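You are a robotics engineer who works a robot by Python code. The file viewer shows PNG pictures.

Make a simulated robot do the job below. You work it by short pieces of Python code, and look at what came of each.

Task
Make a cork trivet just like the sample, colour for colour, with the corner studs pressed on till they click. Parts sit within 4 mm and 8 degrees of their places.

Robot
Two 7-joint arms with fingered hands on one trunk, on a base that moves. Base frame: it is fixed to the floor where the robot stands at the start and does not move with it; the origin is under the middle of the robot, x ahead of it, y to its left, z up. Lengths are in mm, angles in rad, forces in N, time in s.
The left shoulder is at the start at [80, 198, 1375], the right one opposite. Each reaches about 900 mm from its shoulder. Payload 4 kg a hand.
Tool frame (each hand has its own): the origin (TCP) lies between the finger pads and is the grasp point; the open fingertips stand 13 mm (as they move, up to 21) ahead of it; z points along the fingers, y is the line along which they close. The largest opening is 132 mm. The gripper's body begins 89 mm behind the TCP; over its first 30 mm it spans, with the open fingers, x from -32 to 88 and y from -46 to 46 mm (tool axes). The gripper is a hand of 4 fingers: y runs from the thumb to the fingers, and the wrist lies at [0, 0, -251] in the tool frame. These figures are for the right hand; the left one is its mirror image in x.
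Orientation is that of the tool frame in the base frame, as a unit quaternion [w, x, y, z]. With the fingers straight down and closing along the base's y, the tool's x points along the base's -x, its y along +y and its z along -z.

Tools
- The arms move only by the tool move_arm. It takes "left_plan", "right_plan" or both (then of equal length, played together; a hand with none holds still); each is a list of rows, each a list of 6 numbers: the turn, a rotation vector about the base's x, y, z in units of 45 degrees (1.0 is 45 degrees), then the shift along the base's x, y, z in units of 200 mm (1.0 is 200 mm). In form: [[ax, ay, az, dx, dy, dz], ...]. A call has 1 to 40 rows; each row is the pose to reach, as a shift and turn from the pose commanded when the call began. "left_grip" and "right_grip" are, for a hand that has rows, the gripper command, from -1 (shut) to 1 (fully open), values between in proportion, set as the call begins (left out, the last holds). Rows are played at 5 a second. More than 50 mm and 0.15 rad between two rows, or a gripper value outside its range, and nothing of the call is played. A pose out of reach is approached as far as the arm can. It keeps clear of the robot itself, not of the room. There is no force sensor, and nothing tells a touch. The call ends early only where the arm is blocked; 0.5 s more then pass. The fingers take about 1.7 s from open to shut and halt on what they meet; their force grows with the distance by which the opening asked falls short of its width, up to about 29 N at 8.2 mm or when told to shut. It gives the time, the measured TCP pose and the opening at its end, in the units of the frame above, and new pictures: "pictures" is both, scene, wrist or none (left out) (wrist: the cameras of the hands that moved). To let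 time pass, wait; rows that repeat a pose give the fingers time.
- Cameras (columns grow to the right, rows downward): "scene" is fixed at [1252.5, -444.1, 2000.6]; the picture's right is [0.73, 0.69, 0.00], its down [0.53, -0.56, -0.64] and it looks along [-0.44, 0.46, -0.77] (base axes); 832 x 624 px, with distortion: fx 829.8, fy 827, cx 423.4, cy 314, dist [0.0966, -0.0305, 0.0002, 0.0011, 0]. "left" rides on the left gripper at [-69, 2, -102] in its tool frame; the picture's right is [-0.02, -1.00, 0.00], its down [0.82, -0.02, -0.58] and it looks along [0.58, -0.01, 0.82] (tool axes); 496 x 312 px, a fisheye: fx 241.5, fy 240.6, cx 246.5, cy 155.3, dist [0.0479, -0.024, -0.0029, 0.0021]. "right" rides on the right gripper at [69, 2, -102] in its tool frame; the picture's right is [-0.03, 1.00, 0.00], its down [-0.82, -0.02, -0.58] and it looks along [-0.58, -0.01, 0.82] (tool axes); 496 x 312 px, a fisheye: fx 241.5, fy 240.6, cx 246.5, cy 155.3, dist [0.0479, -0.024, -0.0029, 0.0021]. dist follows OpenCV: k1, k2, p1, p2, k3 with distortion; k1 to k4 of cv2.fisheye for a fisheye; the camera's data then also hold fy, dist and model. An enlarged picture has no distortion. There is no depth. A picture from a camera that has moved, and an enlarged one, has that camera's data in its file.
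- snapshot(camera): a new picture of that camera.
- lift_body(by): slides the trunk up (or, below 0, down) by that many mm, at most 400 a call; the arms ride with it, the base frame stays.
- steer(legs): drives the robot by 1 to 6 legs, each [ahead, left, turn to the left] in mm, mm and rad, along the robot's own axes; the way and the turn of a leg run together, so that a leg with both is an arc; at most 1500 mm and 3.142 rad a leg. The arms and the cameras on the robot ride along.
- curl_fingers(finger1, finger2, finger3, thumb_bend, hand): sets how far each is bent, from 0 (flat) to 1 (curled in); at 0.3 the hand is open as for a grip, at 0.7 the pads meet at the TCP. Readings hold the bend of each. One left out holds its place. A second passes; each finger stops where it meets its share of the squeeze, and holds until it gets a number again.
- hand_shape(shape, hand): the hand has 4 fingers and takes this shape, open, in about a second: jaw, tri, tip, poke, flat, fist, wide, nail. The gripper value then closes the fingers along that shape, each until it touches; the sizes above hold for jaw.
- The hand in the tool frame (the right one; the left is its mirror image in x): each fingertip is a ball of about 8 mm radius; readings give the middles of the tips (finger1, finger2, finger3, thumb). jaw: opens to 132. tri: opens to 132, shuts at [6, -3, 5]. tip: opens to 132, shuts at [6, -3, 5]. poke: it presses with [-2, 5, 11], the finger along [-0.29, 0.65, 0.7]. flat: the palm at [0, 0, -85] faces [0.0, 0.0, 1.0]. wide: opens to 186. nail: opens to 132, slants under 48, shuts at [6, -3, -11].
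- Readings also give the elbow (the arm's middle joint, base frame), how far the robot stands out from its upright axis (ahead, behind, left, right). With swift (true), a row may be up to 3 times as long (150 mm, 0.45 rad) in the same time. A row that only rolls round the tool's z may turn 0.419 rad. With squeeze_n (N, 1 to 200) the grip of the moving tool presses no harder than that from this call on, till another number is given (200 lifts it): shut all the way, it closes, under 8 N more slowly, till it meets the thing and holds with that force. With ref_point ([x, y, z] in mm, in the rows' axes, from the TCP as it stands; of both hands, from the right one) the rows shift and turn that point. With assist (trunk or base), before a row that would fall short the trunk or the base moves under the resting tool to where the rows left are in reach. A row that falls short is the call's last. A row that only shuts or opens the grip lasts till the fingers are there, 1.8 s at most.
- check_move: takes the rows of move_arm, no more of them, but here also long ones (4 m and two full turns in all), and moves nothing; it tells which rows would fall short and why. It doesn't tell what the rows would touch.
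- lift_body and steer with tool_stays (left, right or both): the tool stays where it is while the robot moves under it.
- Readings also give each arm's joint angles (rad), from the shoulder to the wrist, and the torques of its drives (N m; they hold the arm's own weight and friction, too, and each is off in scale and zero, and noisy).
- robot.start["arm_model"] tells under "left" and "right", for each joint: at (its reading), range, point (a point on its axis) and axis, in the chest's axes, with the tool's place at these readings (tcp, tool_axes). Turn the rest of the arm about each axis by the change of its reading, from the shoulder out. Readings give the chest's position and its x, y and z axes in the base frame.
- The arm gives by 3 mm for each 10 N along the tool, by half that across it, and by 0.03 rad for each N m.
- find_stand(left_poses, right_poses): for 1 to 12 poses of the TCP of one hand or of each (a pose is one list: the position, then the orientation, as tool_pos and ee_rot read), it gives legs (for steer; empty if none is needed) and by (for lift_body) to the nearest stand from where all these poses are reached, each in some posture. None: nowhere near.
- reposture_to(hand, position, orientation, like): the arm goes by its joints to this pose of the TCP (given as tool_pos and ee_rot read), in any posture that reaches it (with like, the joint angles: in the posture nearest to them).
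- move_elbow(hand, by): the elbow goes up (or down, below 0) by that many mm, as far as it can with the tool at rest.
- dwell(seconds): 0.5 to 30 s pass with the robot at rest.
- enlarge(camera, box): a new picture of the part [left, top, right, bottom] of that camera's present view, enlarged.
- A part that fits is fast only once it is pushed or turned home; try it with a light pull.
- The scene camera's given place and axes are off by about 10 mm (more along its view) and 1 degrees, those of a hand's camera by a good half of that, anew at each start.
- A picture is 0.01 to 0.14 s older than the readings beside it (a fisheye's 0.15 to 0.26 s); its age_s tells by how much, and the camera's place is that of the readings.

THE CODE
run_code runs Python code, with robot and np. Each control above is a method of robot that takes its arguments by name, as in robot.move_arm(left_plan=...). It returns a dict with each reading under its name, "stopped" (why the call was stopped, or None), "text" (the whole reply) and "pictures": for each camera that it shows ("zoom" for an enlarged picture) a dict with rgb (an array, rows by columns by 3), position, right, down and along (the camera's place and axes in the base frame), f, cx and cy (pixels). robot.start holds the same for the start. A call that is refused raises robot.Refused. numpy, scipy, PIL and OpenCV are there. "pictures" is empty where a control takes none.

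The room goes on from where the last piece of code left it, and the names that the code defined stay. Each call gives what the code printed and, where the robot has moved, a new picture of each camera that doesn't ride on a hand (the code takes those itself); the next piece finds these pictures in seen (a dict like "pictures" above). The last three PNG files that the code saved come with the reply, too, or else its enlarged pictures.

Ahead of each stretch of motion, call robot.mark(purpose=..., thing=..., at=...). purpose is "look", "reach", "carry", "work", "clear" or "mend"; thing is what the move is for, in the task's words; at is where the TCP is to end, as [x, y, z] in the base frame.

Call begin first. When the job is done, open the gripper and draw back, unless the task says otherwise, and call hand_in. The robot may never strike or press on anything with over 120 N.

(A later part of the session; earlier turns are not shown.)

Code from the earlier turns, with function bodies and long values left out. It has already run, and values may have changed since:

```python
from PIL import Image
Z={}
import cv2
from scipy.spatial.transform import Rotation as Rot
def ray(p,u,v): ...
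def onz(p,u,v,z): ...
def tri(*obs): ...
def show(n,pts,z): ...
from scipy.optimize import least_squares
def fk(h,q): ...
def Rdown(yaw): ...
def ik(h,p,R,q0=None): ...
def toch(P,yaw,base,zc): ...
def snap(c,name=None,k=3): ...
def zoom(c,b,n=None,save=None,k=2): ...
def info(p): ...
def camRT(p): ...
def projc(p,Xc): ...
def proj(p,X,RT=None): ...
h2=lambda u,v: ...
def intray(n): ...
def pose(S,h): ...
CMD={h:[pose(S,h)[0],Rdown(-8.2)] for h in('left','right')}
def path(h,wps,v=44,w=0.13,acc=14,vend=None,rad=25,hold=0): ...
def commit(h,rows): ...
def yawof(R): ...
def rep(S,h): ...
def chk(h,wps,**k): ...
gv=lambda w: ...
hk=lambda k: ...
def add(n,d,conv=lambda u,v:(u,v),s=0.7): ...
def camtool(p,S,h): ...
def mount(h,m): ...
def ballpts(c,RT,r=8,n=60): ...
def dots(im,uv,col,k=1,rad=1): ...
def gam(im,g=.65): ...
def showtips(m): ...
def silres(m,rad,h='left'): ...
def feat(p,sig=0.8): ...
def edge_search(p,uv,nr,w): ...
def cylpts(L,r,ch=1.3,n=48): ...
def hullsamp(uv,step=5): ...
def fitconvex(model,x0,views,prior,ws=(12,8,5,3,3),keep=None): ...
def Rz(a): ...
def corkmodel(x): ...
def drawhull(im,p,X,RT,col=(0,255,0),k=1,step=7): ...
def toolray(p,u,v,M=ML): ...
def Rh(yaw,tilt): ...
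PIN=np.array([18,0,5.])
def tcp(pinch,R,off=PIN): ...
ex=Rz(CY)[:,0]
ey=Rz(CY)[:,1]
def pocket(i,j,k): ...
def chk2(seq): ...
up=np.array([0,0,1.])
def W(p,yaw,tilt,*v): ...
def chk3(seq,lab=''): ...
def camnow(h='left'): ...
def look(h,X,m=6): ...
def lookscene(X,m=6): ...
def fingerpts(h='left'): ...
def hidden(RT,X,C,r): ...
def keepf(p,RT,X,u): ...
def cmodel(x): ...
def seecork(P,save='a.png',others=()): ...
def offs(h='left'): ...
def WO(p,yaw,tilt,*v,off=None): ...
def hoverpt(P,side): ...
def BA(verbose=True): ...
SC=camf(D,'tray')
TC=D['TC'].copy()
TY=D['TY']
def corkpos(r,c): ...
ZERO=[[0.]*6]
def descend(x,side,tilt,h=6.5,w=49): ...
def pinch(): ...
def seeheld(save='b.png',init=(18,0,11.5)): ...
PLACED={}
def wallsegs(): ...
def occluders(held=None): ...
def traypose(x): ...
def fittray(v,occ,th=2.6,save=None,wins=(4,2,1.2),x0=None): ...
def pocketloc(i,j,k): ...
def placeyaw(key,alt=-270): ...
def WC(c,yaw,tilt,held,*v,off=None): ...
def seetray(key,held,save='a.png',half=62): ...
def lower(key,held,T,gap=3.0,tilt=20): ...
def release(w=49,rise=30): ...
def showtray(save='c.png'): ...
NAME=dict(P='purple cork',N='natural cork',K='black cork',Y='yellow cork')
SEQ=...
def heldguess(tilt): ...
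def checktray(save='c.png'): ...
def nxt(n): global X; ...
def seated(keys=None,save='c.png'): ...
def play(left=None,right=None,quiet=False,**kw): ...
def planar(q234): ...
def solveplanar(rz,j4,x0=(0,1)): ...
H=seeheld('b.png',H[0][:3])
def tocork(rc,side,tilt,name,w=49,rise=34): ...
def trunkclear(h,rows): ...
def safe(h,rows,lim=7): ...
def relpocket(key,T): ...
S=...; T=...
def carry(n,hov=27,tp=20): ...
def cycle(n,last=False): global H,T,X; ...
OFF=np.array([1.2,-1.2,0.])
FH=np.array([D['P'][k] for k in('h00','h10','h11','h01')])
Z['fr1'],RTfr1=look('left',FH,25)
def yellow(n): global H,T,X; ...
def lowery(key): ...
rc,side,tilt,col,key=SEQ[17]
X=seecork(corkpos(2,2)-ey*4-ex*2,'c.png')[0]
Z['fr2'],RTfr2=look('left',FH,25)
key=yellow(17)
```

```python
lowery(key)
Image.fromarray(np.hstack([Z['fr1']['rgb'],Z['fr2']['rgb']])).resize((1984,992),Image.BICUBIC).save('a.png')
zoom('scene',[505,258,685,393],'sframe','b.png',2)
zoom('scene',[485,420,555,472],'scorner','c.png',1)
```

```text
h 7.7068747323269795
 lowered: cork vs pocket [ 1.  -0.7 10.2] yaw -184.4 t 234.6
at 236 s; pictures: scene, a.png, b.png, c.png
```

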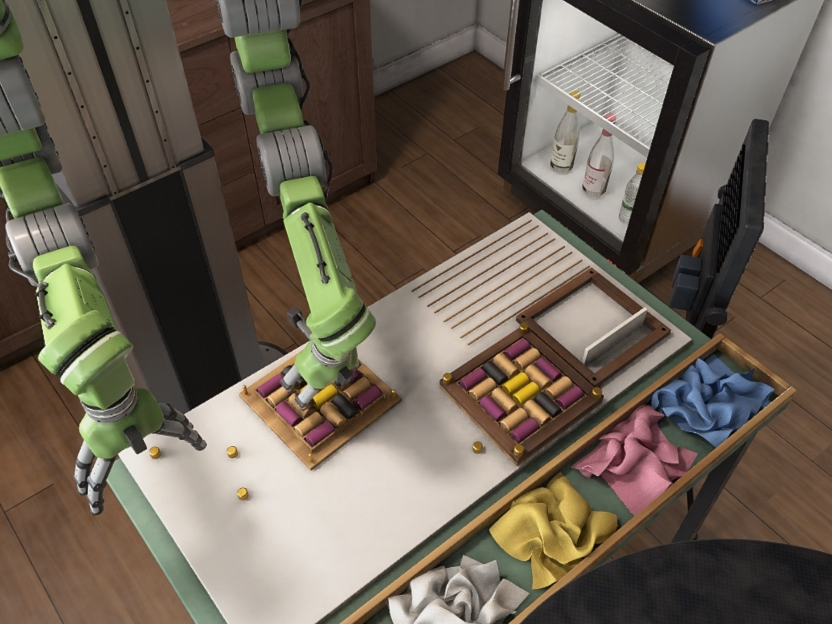

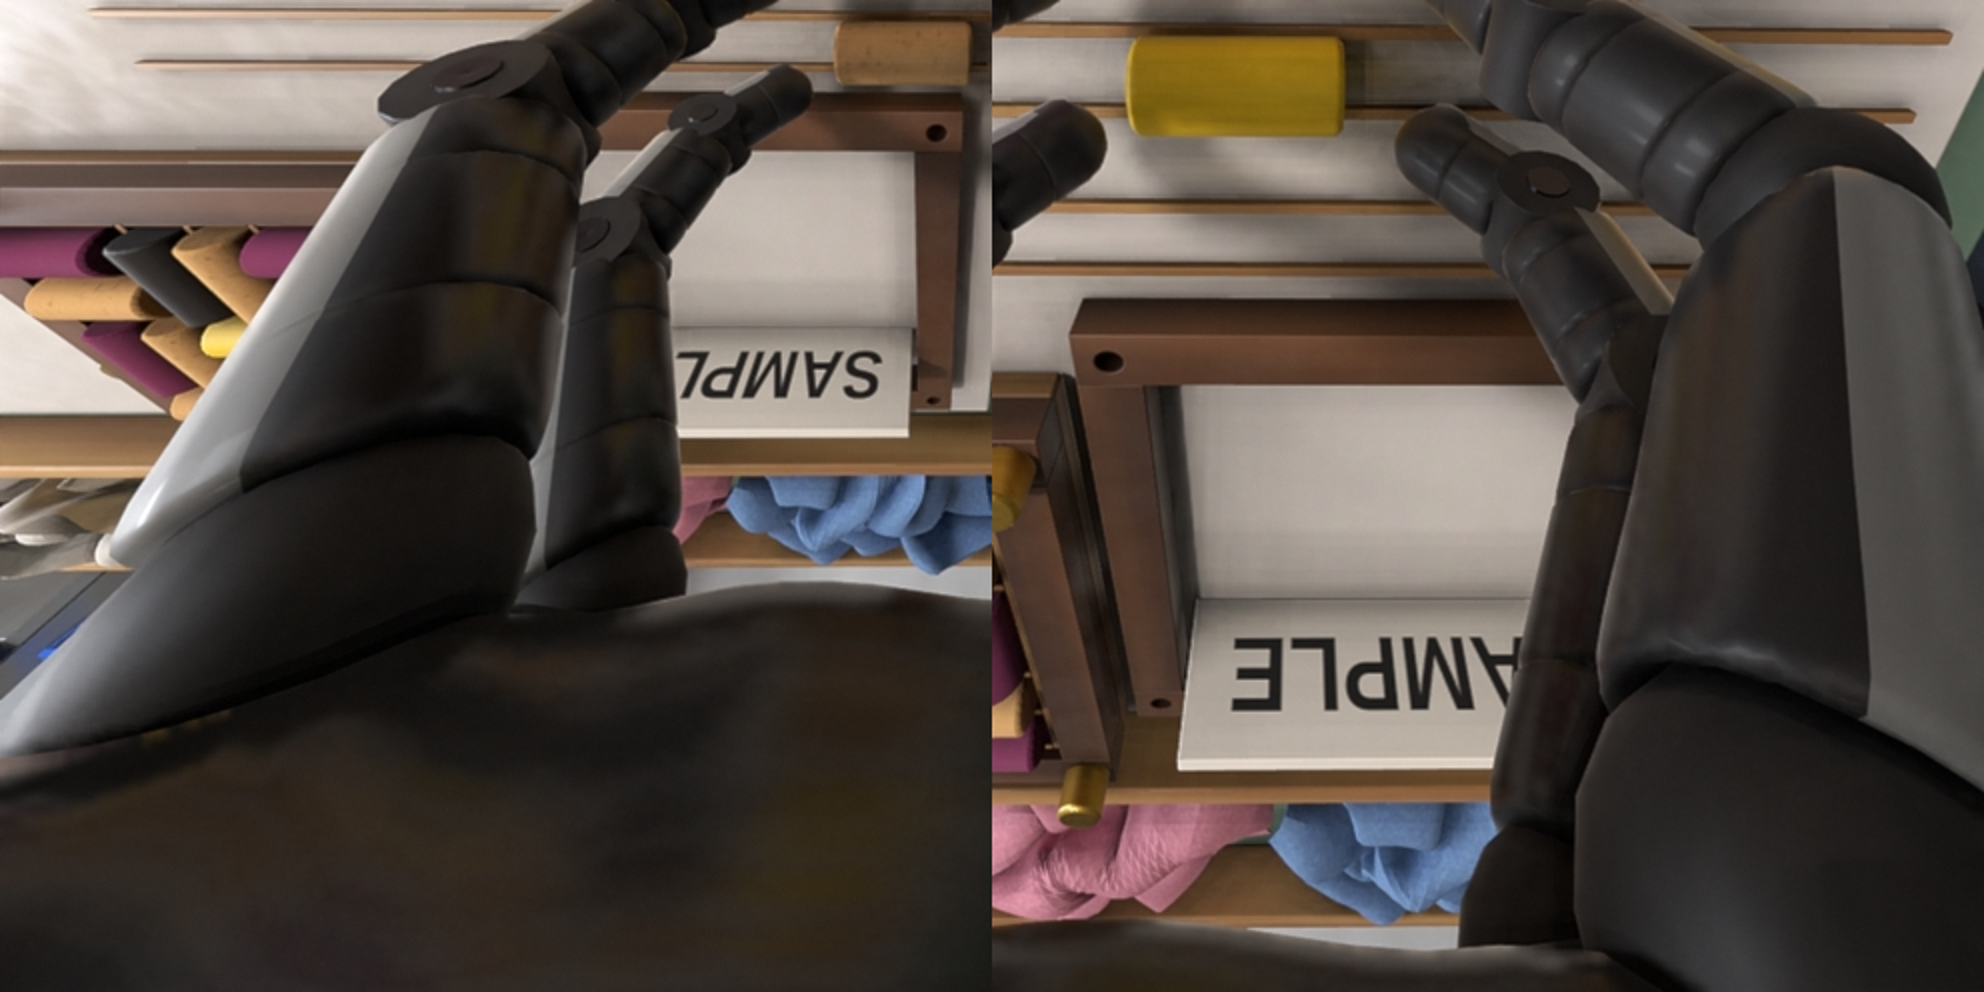

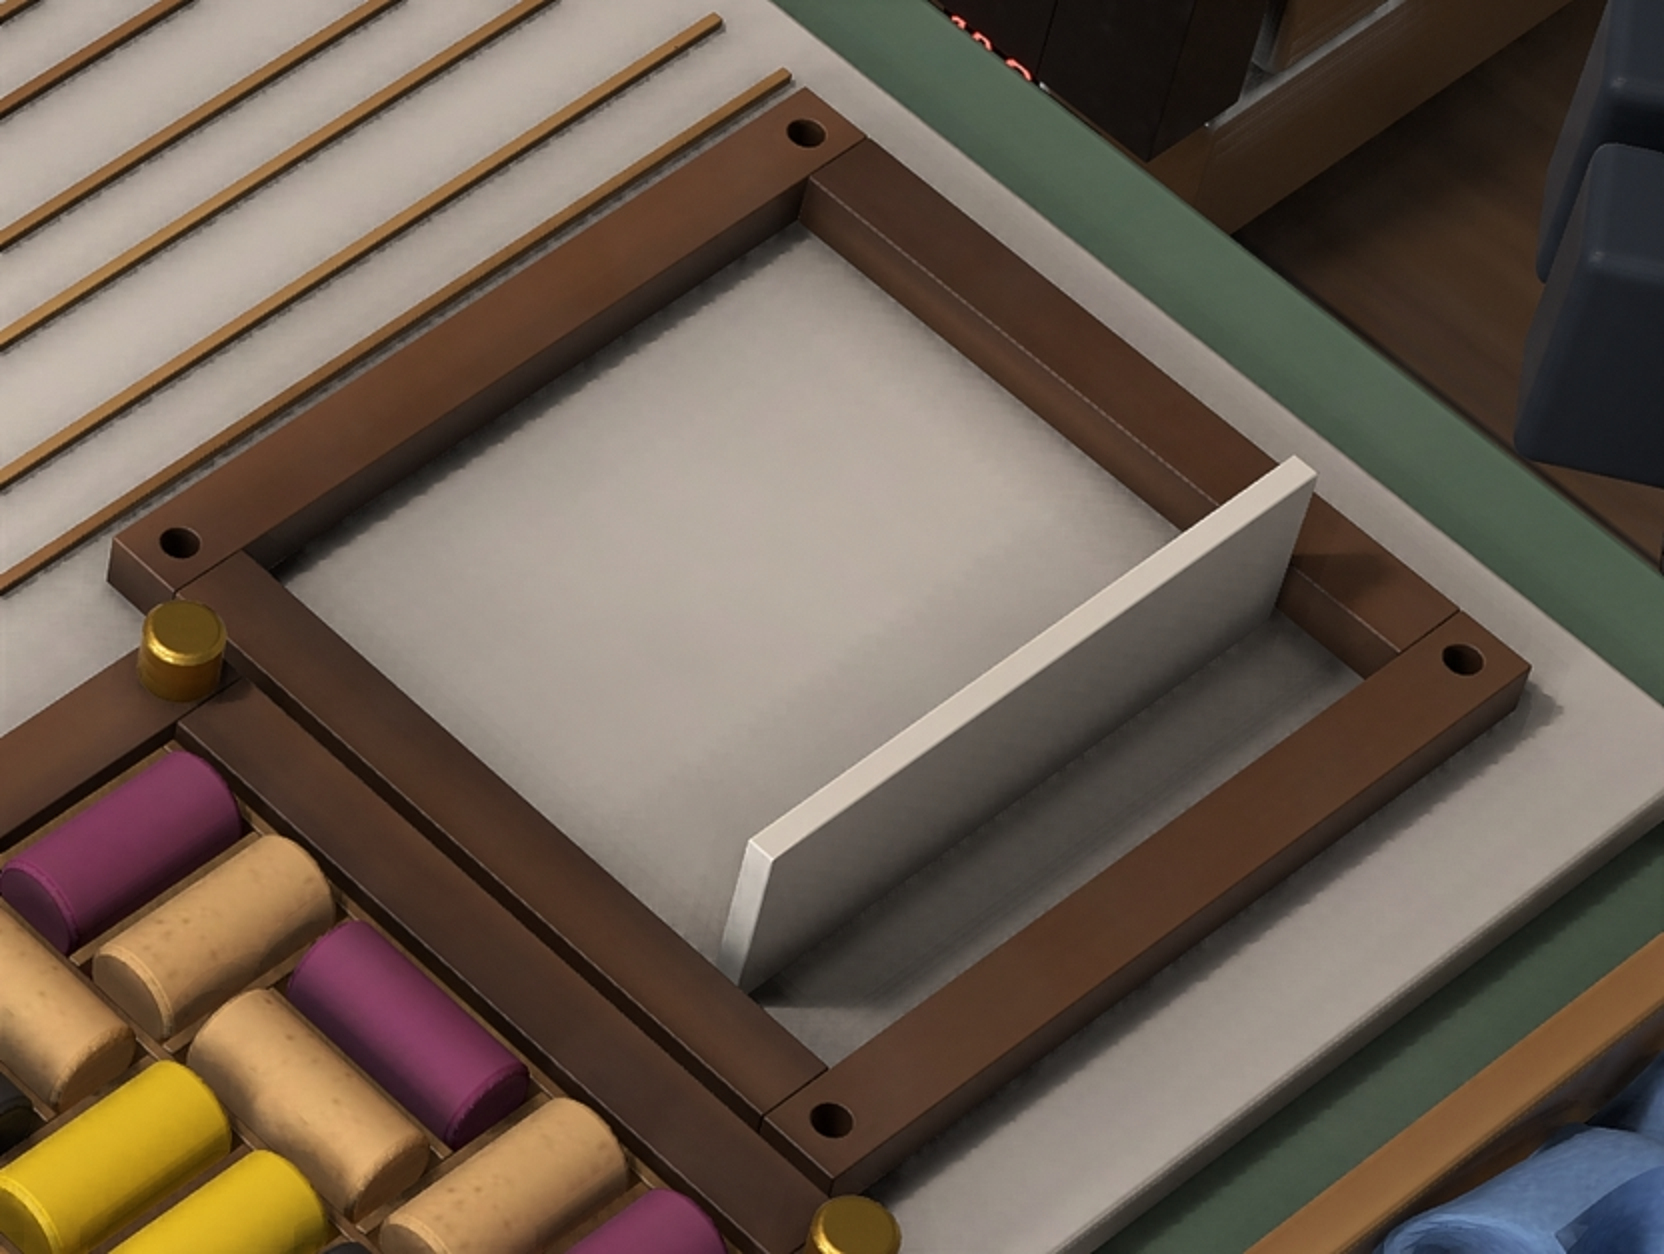

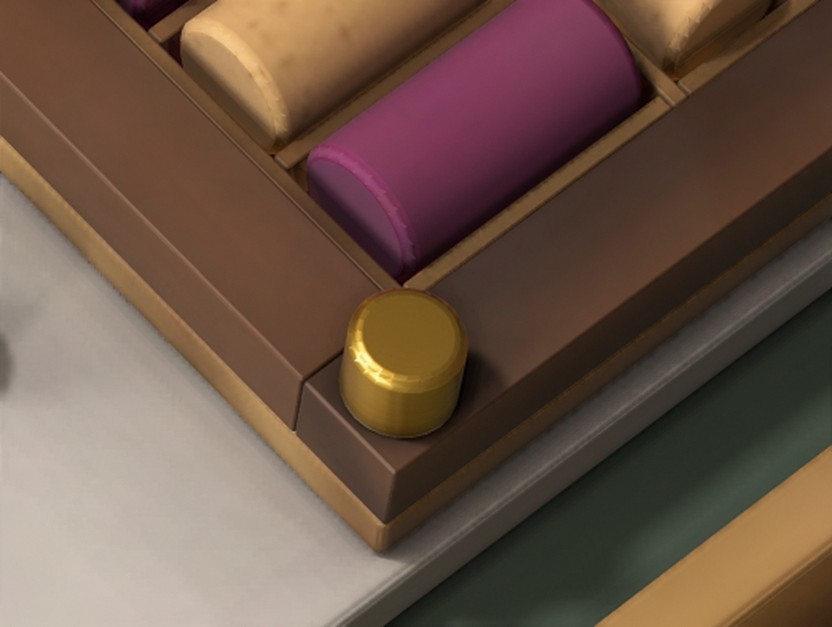

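```python
def withRT(p,RT):
    q={k:v for k,v in p.items() if k not in('_F',)};q.update(position=RT[1],right=RT[0][:,0],down=RT[0][:,1],along=RT[0][:,2]);return q
sp=withRT(Z['sframe'],SC);ZT=832.7
hol=np.array([onz(sp,*h2(*u),846.9) for u in[(180,543),(831,1121),(1463,660),(806,133)]]);FC=hol.mean(0)
d=(hol[1]-hol[0]+hol[2]-hol[3]);e=(hol[3]-hol[0]+hol[2]-hol[1]);FY=(np.degrees(np.arctan2(d[1],d[0]))+np.degrees(np.arctan2(-e[0],e[1])))/2;print(FC,FY)
loc=lambda P:(np.atleast_2d(P)-FC)@Rz(FY)
print('holes',loc(hol));print('outer',loc([onz(sp,*h2(*u),846.9) for u in[(113,540),(832,1180),(1531,667),(806,88)]]));print('inner',loc([onz(sp,*h2(*u),846.9) for u in[(243,551),(828,1072),(1402,651),(810,177)]]))
print('hole dia',np.linalg.norm(onz(sp,*h2(809,1121),846.9)-onz(sp,*h2(853,1121),846.9)))
print('bottom corner',loc(onz(sp,*h2(108,581),ZT)),loc(onz(sp,*h2(1521,705),ZT)))
f1=withRT(Z['fr1'],RTfr1);f2=withRT(Z['fr2'],RTfr2)
print('sign top',loc(tri((sp,*h2(750,841)),(f2,*h2(1179-992,757)))[0]),loc(tri((sp,*h2(1294,456)),(f1,*h2(909,428)))[0]))
print('sign foot',loc(onz(f2,*h2(1196-992,600),ZT)),loc(onz(f1,*h2(912,328),ZT)),loc(onz(sp,*h2(1270,614),ZT)))
print('f2 holes',loc(onz(f2,*h2(1107-992,361),846.9)),loc(onz(f2,*h2(1160-992,703),846.9)),'f1',loc(onz(f1,*h2(936,132),846.9)),loc(onz(f1,*h2(934,400),846.9)))
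print('r8',loc(onz(sp,*h2(788,73),835.2)),loc(onz(sp,*h2(0,583),835.2)))
zoom('scene',[380,380,410,408],'spin','a.png',1);zoom('scene',[225,440,243,462],'sstud','b.png',1)
Image.fromarray(np.hstack([Z['spin']['rgb'],Z['sstud']['rgb']])).save('a.png');print(Z['spin']['f'],Z['sstud']['f'])
snap('left','b.png',2)
```

```text
[858.2 455.9 846.9] -9.02951340790484
holes [[-87.4 -87.6   0. ]
 [ 87.5 -87.8   0. ]
 [ 87.5  87.6   0. ]
 [-87.6  87.8   0. ]]
outer [[-96.  -97.4   0. ]
 [ 96.8 -97.2   0. ]
 [ 96.8  96.7   0. ]
 [-96.4  96.9   0. ]]
inner [[-78.3 -79.3   0. ]
 [ 79.5 -80.2   0. ]
 [ 78.7  80.    0. ]
 [-78.7  79.6   0. ]]
hole dia 8.120540917915216
bottom corner [[-96.7 -96.2 -14.2]] [[ 96.5  99.3 -14.2]]
sign top [[ 44.6 -72.7  27.3]] [[45.1 76.1 29.3]]
sign foot [[ 39.5 -73.7 -14.2]] [[ 44.3  75.  -14.2]] [[ 50.8  78.  -14.2]]
f2 holes [[-93. -87.  -0.]] [[ 76.9 -86.8  -0. ]] f1 [[-89.5  86.1  -0. ]] [[82.5 86.7 -0. ]]
r8 [[-108.1  106.5  -11.7]] [[-108.1 -114.8  -11.7]]
13255.5 13255.5
at 236 s; pictures: a.png, b.png
```

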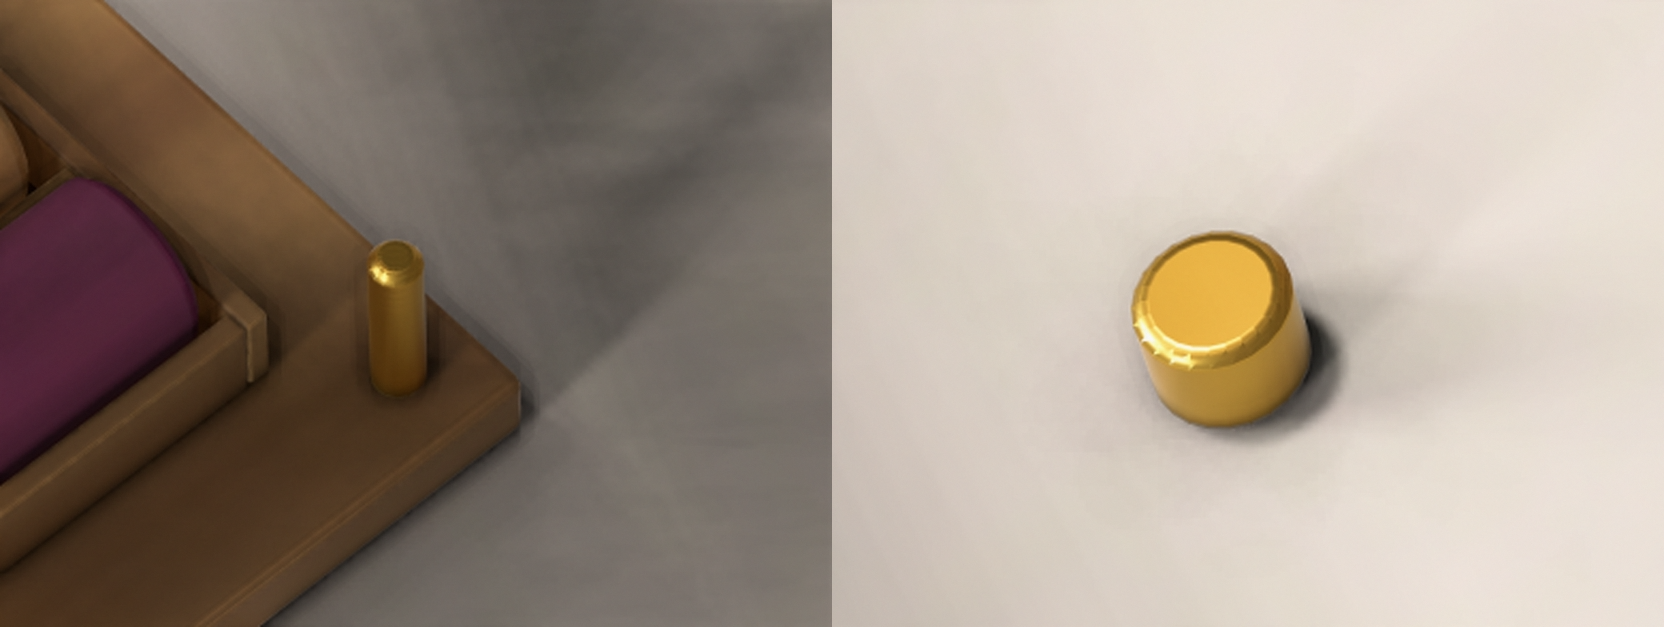

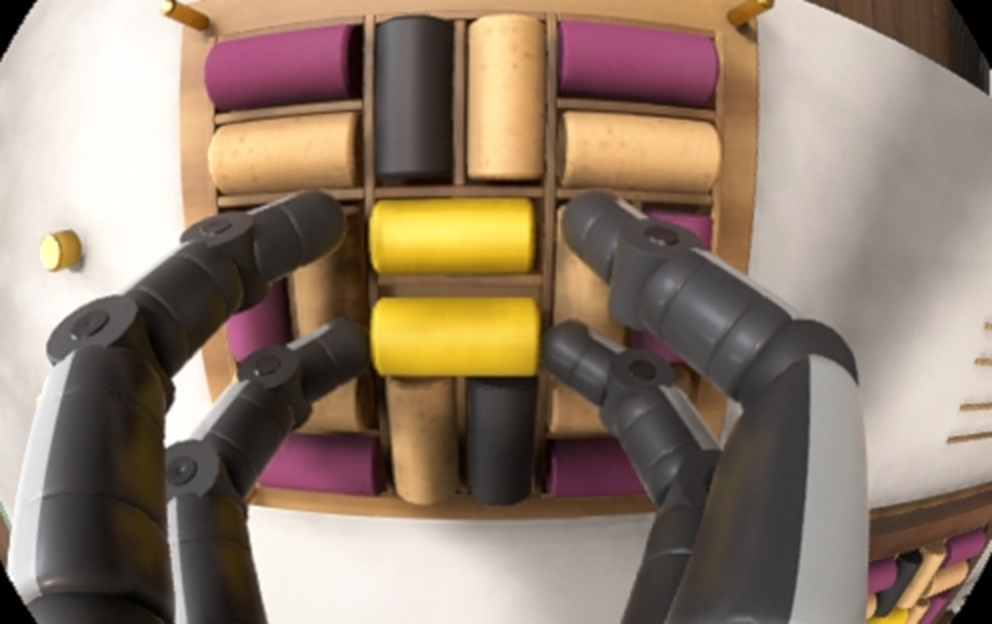

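```python
for k in[(1,1,1),(1,1,-1)]:
    P,_=pocket(*k);v=look('left',cmodel(np.r_[P,TY]),14)
    x,q=fitconvex(cmodel,np.r_[P+up*4,TY],[v],[3,3,8,2],ws=(20,12,8,5,3),keep=keepf);print(k,x[:3]-P,x[3],q)
    im=v[0]['rgb'].copy();drawhull(im,v[0],cmodel(x),v[1]);Image.fromarray(im).save('a.png' if k[2]>0 else 'b.png')
print(S['left_width'],S['left_fingertips'])
v=checktray()
```

```text
(1, 1, 1) [-2.5 -0.8 10.2] -4.095739502286099 (0.03, 0.75, 126)
(1, 1, -1) [-1.2  0.8 14.3] -4.417633000449853 (0.41, 0.78, 194)
47.8 [[-17.5, 32.0, 5.2], [17.0, 29.1, 4.9], [18.6, -29.9, 4.5], [-17.9, -32.2, 5.2]]
at 236 s; pictures: a.png, b.png, c.png
```

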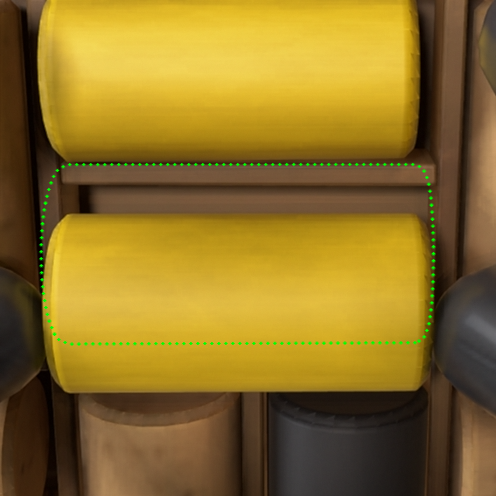

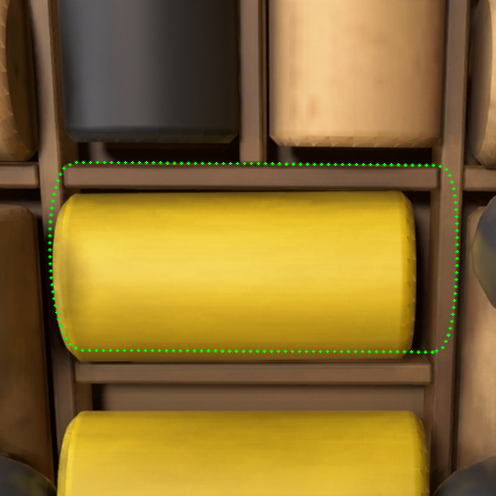

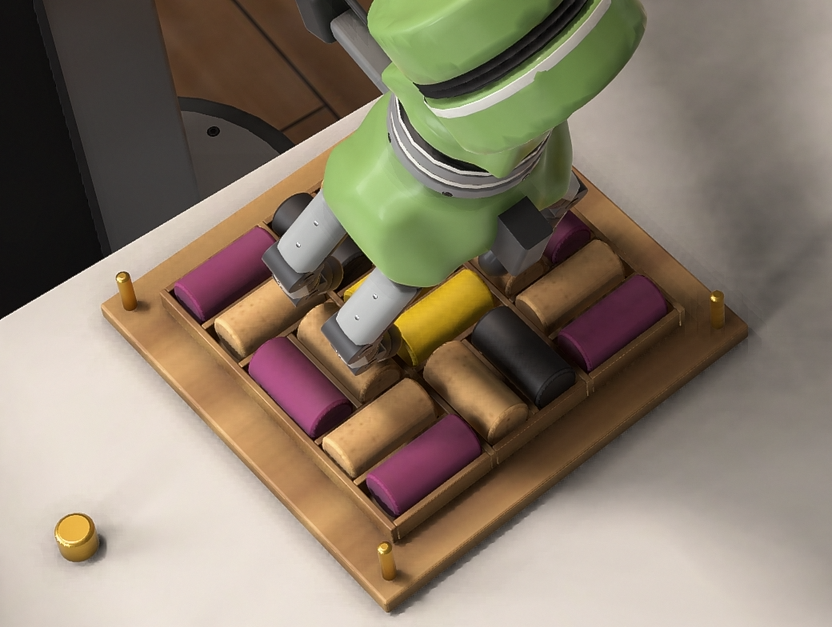

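```python
p0,R0=CMD['left'];robot.mark(purpose='clear',thing='yellow cork',at=(p0+up*34).tolist())
rows=[[0,0,0,0,0,z/200] for z in(1,2,2.5,4,9,18,28,34)]
play(rows,left_grip=gv(52));checktray()
```

```text
left t 238.1 pos [612.7  17.3 914.3] err [-0.7  0.3  0.6] roterr [0.1, -0.06, -0.3] w 52.4 stopped None 
  tips [[-18.2, 33.1, 5.1], [18.7, 33.8, 4.8], [17.7, -34.7, 5.3], [-17.4, -34.2, 5.0]] bend [0.54, 0.54, 0.54, 0.54] q [-0.377, -0.187, 1.452, 0.346, 1.126, -2.484, -0.129] chest z 1357.0
at 238 s; pictures: scene, c.png
```

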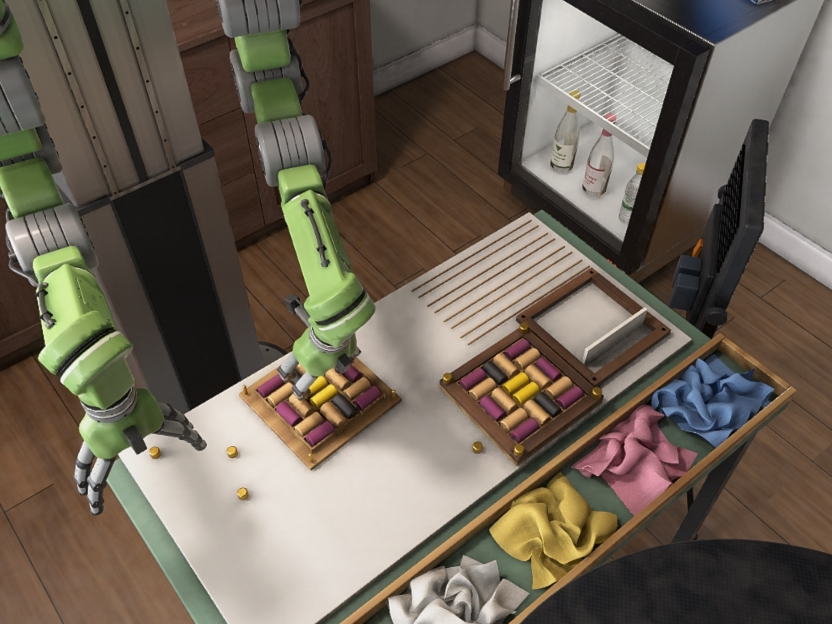

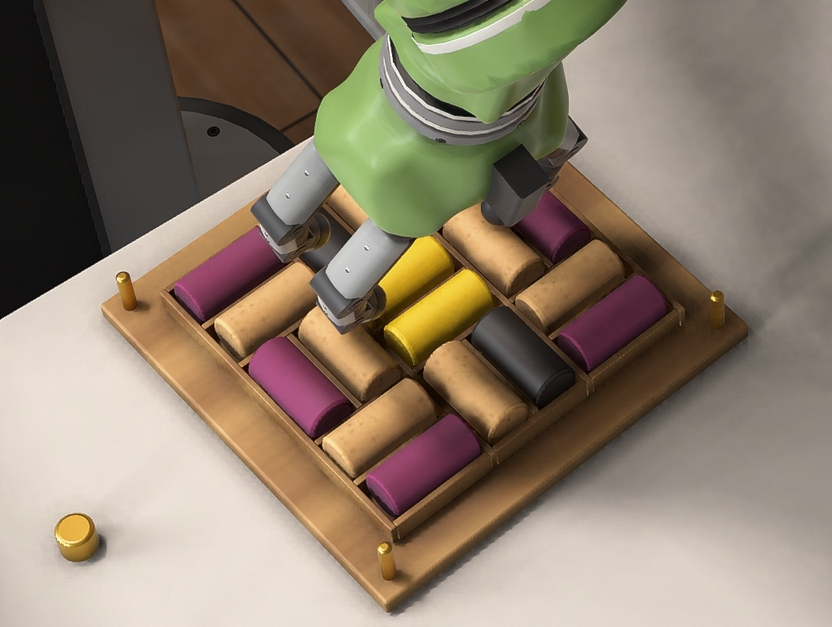

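```python
fx=Rz(FY)[:,0];fy=Rz(FY)[:,1];tx=Rz(TY)[:,0];ty=Rz(TY)[:,1]
G0=FC-fx*87.5;G1=TC-tx*87.5
def chk4(h,seq,lab='',v=100,w=.3):
    rows=path(h,seq,v=v,w=w,acc=200,rad=30)
    print(lab,len(rows),'clear %.0f'%trunkclear(h,rows),robot.check_move(**{h+'_plan':rows[:40]})['text'].split('\n')[0][:230])
zz=lambda P,z:np.array([P[0],P[1],z])
for y0 in(-90,-270):
    R0=Rdown(FY+y0);R1=Rdown(TY+y0)
    chk4('left',[((705,215,905),Rh((FY+y0-184)/2,8)),(zz(G0,880),R0),(zz(G0,849),R0),(zz(G0,912),R0),((725,240,912),R0),((640,80,905),R1),(zz(G1,897),R1),(zz(G1,875),R1)],y0)
print(S['trunk travel left (down, up)'])
```

```text
-90 12 clear 35 every row is in reach
-270 13 clear 31 every row is in reach
[-769.0, 71.0]
at 238 s; pictures: scene
```

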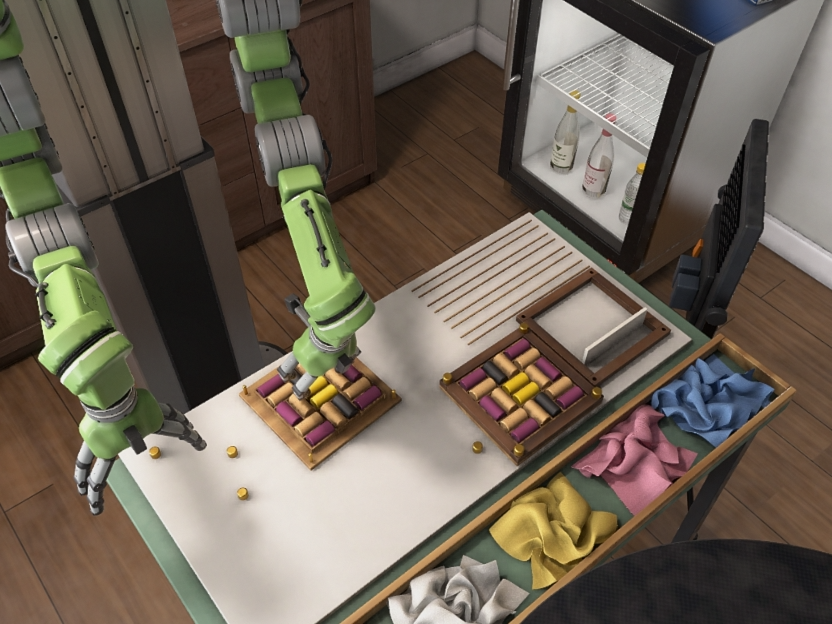

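```python
RF=Rdown(FY-90)
robot.mark(purpose='reach',thing='frame',at=zz(G0,849).tolist())
play(safe('left',path('left',[(np.array([710,215,912.]),Rh(-140,8)),(zz(G0-fy*25-fx*4,895),RF),(zz(G0,870)+OFF,RF,12)],hold=4,rad=40)),left_grip=gv(25))
snap('left','a.png',3);checktray()
```

```text
left t 243.0 pos [772.2 468.1 867.9] err [-0.8 -0.3 -2.1] roterr [0.07, -0.09, -0.05] w 25.3 stopped None 
  tips [[-18.4, 19.9, 4.7], [17.8, 20.5, 5.0], [18.0, -20.4, 5.2], [-17.9, -20.0, 4.8]] bend [0.62, 0.63, 0.63, 0.62] q [0.616, 0.255, 0.944, 0.34, 0.59, -1.859, -0.04] chest z 1356.8
at 243 s; pictures: scene, a.png, c.png
```

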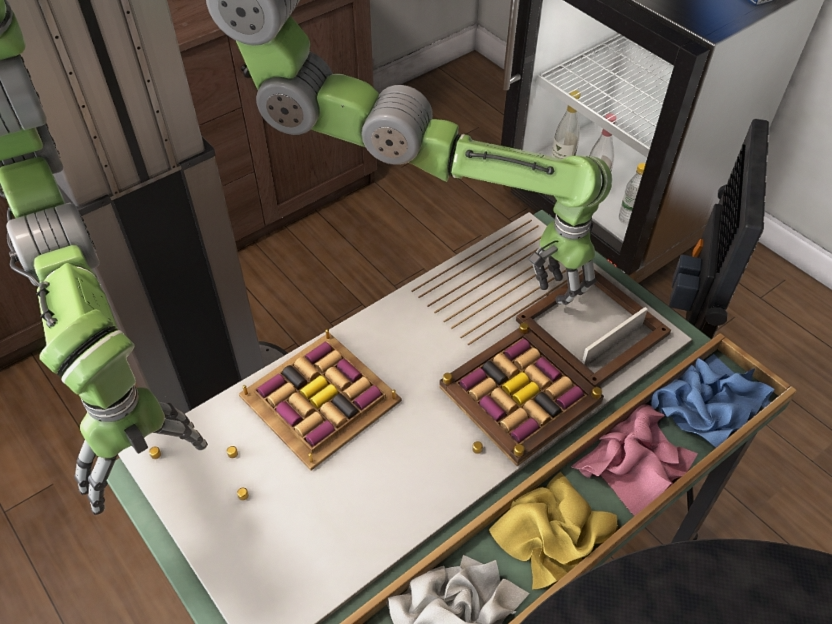

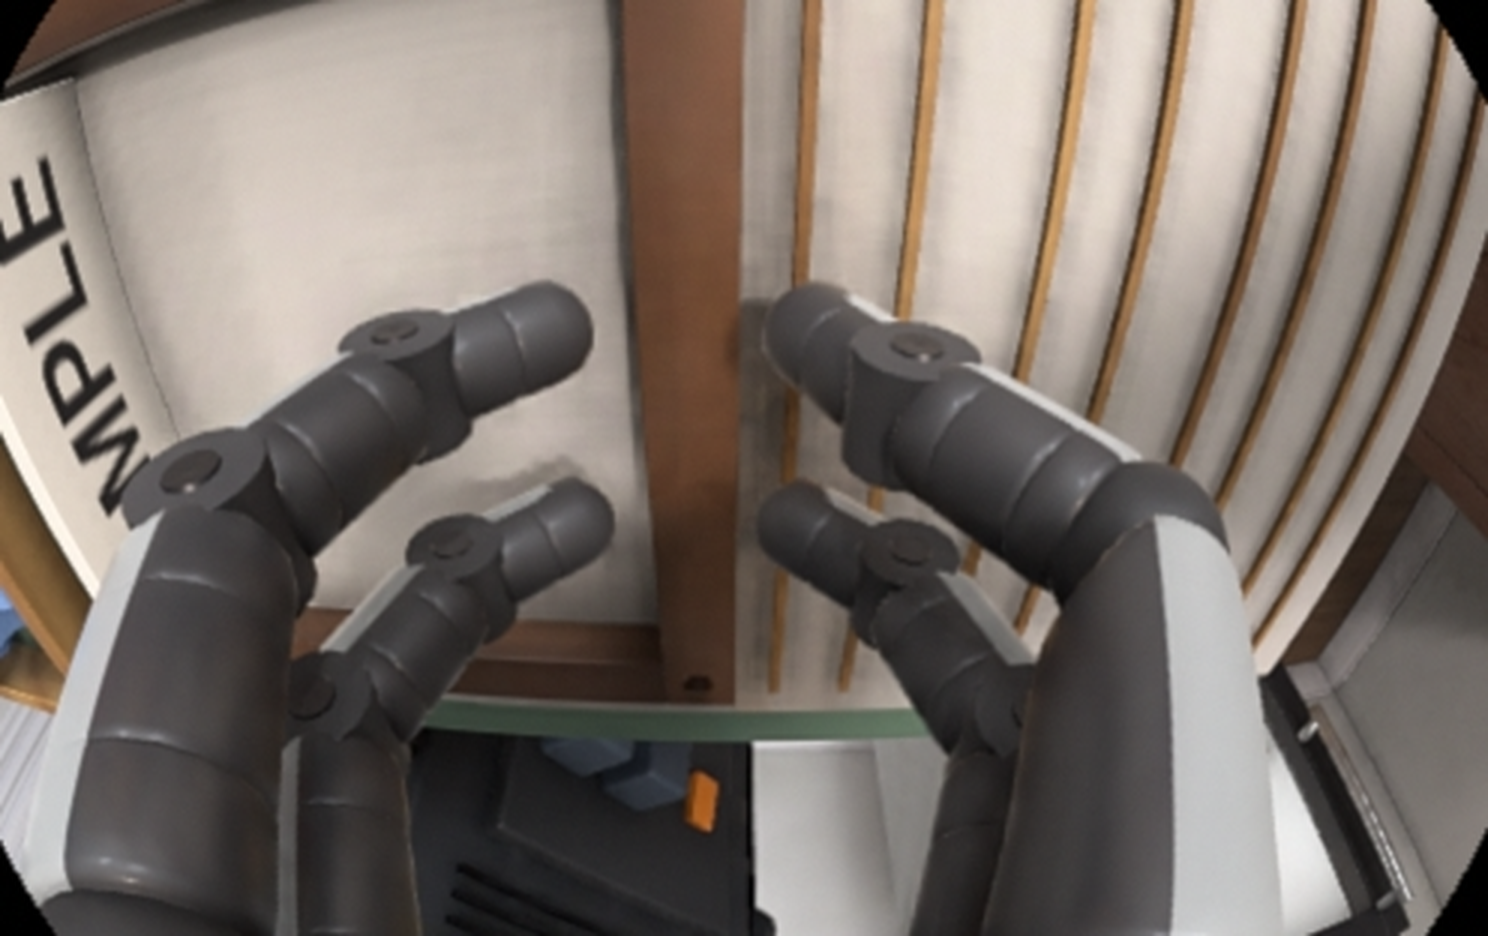

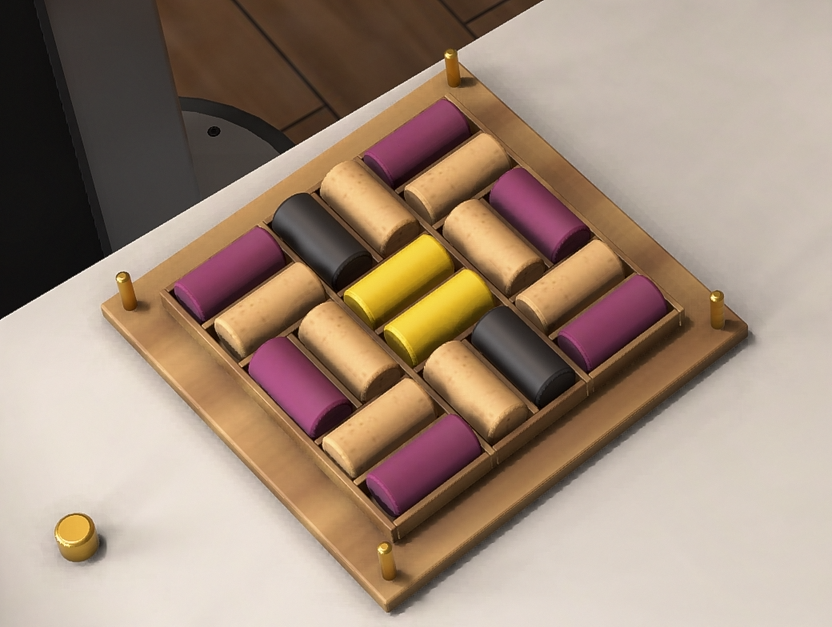

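```python
FD=dict(o=96.75,i=79.0,t=14.1,hx=87.6,hr=4.05)
def frameedges(FD,step=3.):
    P=[];Tn=[];kind=[]
    for r,nm in((FD['o'],'o'),(FD['i'],'i')):
        s=np.arange(-r+4,r-3.9,step)
        for z in(0,-FD['t']):
            for sg in(-1,1):
                P+=[np.c_[np.full(len(s),sg*r),s,np.full(len(s),z)],np.c_[s,np.full(len(s),sg*r),np.full(len(s),z)]];Tn+=[np.tile([0,1.,0],(len(s),1)),np.tile([1.,0,0],(len(s),1))];kind+=[nm+('t' if z==0 else 'b')]*2*len(s)
    th=np.linspace(0,2*np.pi,24,endpoint=False)
    for a in(-1,1):
        for b in(-1,1):
            P.append(np.c_[a*FD['hx']+FD['hr']*np.cos(th),b*FD['hx']+FD['hr']*np.sin(th),0*th]);Tn.append(np.c_[-np.sin(th),np.cos(th),0*th]);kind+=['h']*24
    return np.vstack(P),np.vstack(Tn),np.array(kind)
def framevis(Pl,o):
    vis=np.ones(len(Pl),bool);d=o-Pl;d/=np.linalg.norm(d,axis=1)[:,None]
    for t in np.r_[np.arange(.6,30,1.5),np.arange(30,260,5)]:
        q=Pl+d*t;m=np.abs(q[:,:2]).max(1);vis&=~((m<FD['o']-.1)&(m>FD['i']+.1)&(q[:,2]<-.1)&(q[:,2]>-FD['t']+.1))
    return vis
def fpose(x,R0,c0): return Rot.from_rotvec(x[3:6]).as_matrix()@R0,c0+x[:3]
def fitframe(views,R0,c0,prior=(4,4,4,.03,.03,.02),ws=(14,8,5,3,2.5),occ=None,dims=False,wt=None):
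    x=np.zeros(9 if dims else 6);prior=np.r_[prior,[1,1,1] if dims else []]
    Pl0,Tn,kind=frameedges(FD)
    def PL(x):
        if not dims: return Pl0
        P=Pl0.copy();nrm=np.abs(Tn[:,[1,0]])*np.sign(P[:,:2])
        for j,c in enumerate('oi'): m=np.char.startswith(kind,c);P[m,:2]+=nrm[m]*x[6+j]
        P[np.char.endswith(kind,'b'),2]-=x[8];return P
    for w in ws:
        R,c=fpose(x,R0,c0);data=[];Pl=PL(x)
        for p,RT in views:
            Xw=Pl@R.T+c;Xc=(Xw-RT[1])@RT[0];ok=framevis(Pl0,R.T@(RT[1]-c))&(Xc[:,2]>20)
            if occ is not None: ok&=~hidden(RT,Xw,*occ)
            i=np.where(ok)[0];u=proj(p,Xw[i],RT);t=proj(p,Xw[i]+.3*Tn[i]@R.T,RT)-u;t/=np.linalg.norm(t,axis=1)[:,None];nr=np.c_[t[:,1],-t[:,0]]
            off,k=edge_search(p,u,nr,w)
            if w>5: k&=kind[i]!='h'
            data.append((p,RT,i[k],nr[k],(u+off[:,None]*nr)[k]))
        def f(x):
            R,c=fpose(x,R0,c0);Pl=PL(x);return np.concatenate([((proj(p,Pl[i]@R.T+c,RT)-q)*nr).sum(1) for p,RT,i,nr,q in data if len(i)]+[x/prior])
        s=least_squares(f,x,loss='cauchy',f_scale=max(.7,w/5),x_scale=prior);x=s.x
    r=s.fun[:-len(x)];return x,(round(float(np.median(np.abs(r))),2),round(float((np.abs(r)<1).mean()),2),[len(d[2]) for d in data])
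def drawframe(v,R,c,occ=None,k=1):
    p,RT=v;im=gam(p['rgb'],.75);
    if k>1: im=cv2.resize(im,None,fx=k,fy=k,interpolation=cv2.INTER_CUBIC)
    Pl,_,kind=frameedges(FD);Xw=Pl@R.T+c;ok=framevis(Pl,R.T@(RT[1]-c))&(((Xw-RT[1])@RT[0])[:,2]>20)
    if occ is not None: ok&=~hidden(RT,Xw,*occ)
    dots(im,proj(p,Xw[ok],RT),(0,255,0),k,.8);return im
x,q=fitframe([(Z['sframe'],SC)],Rz(FY),FC,prior=(2,2,.1,.001,.001,.01),ws=(4,3,2,2),dims=True);print(np.round(x,2).tolist(),q)
FD['o']+=x[6];FD['i']+=x[7];print(FD)
def fingerpts(h='left'):
    p,R=pose(S,h);w=S[h+'_width'];o=[];al=np.radians(31+(46-w)*.42) if w<70 else .2
    for sx in(-18,18):
        for sy in(-1,1):
            a=np.array([sx,sy*(w/2+8),5]);b=a+22.6*np.array([0,sy*np.sin(al),-np.cos(al)]);c=b+32*np.array([0,sy*np.sin(al*.9),-np.cos(al*.9)]);d=np.array([sx,sy*36,-95])
            o+=[(a+(b-a)*t,9.3) for t in np.linspace(0,1,5)]+[(b+(c-b)*t,14 if t in(0,1) else 12) for t in np.linspace(0,1,5)]+[(c+(d-c)*t,14) for t in np.linspace(.2,1,5)]
    return np.array([p+R@x for x,_ in o]),np.array([r for _,r in o])
RT=camnow();VL=[(zoom('left',b),RT) for b in([170,0,290,130],[170,130,290,250],[0,0,110,70])]
x,q=fitframe(VL,Rz(FY),FC,prior=(3,3,3,.004,.004,.01),occ=fingerpts());print(x[:3],np.degrees(x[3:]).round(2).tolist(),q)
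RFr,cF=fpose(x,Rz(FY),FC);p,R=pose(S,'left');print('rail mid top in tool',R.T@(cF+RFr@[-(FD['o']+FD['i'])/2,0,0]-p))
Image.fromarray(np.hstack([drawframe(v,RFr,cF,fingerpts()) for v in VL])).save('a.png')
```

```text
[0.12, -0.08, -0.01, 0.0, -0.0, -0.0, 0.24, 0.03, -1.17] (0.02, 0.93, [703])
{'o': np.float64(96.99046904099463), 'i': np.float64(79.02554822628974), 't': 14.1, 'hx': 87.6, 'hr': 4.05}
[ 0.6 -0.8 -2.4] [-0.01, -0.15, 0.14] (0.26, 0.91, [46, 121, 142])
rail mid top in tool [ 0.5 -0.4 23.7]
at 243 s; pictures: a.png
```

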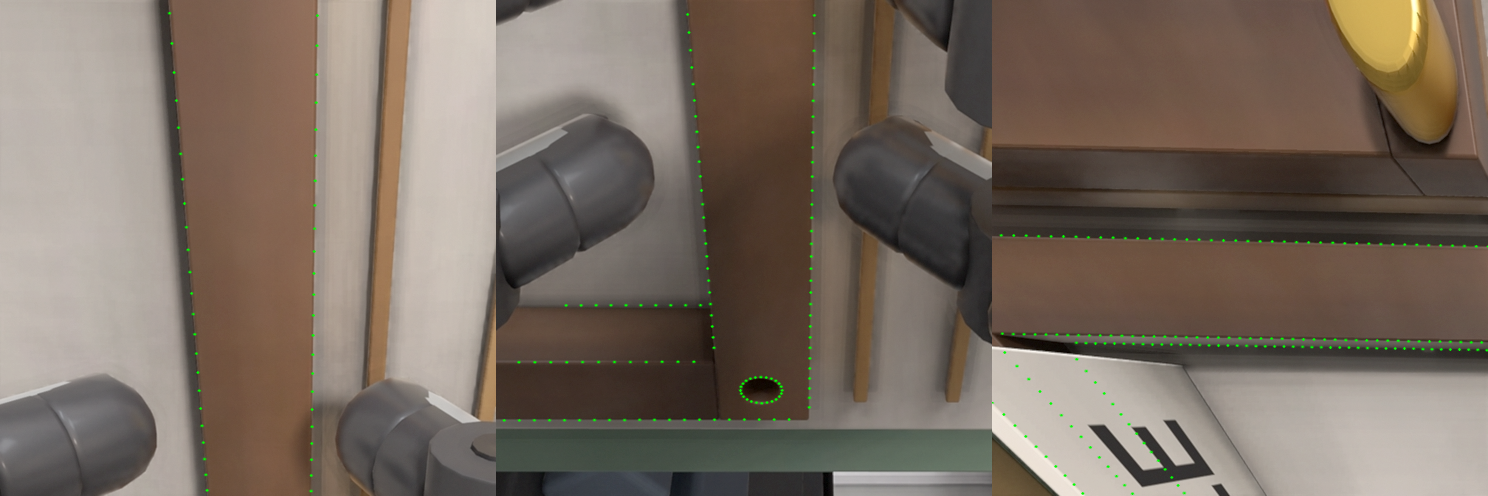

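```python
o=offs();Gm=cF+RFr@[-88,0,0];yawc=FY-90+np.degrees(x[5])-((yawof(pose(S,'left')[1])-yawof(CMD['left'][1])+180)%360-180)
RG=Rot.from_rotvec(-np.radians(2)*fy).as_matrix()@Rdown(yawc)
def gp(shift,d,*v): return (Gm+fx*shift-up*d-RG@[0,0,5]+o,RG,*v)
robot.mark(purpose='reach',thing='frame',at=gp(8.5,3)[0].tolist())
play(path('left',[gp(1.8,-5,10),gp(2.8,.3,5),gp(7.5,1,4),gp(8.5,3,3)],rad=1.5,acc=6))
play(ZERO,left_grip=-1)
print(S['left_joint torques'])
robot.mark(purpose='carry',thing='frame',at=(CMD['left'][0]+up*16).tolist())
play(path('left',[(CMD['left'][0]+up*16,RG,5)],acc=4,hold=3))
print(S['left_joint torques'])
zoom('scene',[505,230,690,395],'s','a.png',1);snap('left','b.png',2)
```

```text
left t 244.5 pos [779.5 468.6 848. ] err [-1.4  0.9 -0.3] roterr [0.34, 0.18, -0.17] w 25.4 stopped None 
  tips [[-18.4, 19.9, 4.7], [17.8, 20.5, 5.0], [18.3, -21.5, 5.1], [-17.5, -21.0, 4.6]] bend [0.62, 0.63, 0.62, 0.62] q [0.616, 0.284, 0.864, 0.346, 0.562, -1.765, -0.084] chest z 1356.8
left t 245.2 pos [779.5 468.5 848. ] err [-1.4  0.8 -0.3] roterr [0.34, 0.18, -0.17] w 20.4 stopped None 
  tips [[-18.4, 13.5, 5.2], [18.1, 13.6, 5.4], [18.3, -21.5, 5.1], [-17.5, -21.0, 4.6]] bend [0.67, 0.67, 0.62, 0.62] q [0.616, 0.284, 0.866, 0.347, 0.562, -1.765, -0.086] chest z 1356.8
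[-0.97, 15.94, 11.39, 6.84, 0.23, 0.26, -0.01]
left t 247.1 pos [778.9 469.3 864.7] err [-2.   1.6  0.4] roterr [0.35, 0.35, -0.17] w 18.2 stopped None 
  tips [[-18.0, 8.8, 5.0], [18.3, 9.1, 4.3], [17.2, -17.9, 3.8], [-18.4, -18.1, 4.3]] bend [0.7, 0.7, 0.64, 0.63] q [0.616, 0.269, 0.897, 0.377, 0.592, -1.833, -0.052] chest z 1356.8
[-0.83, 16.34, 11.82, 6.97, 0.13, 0.07, 0.0]
at 247 s; pictures: scene, a.png, b.png
```

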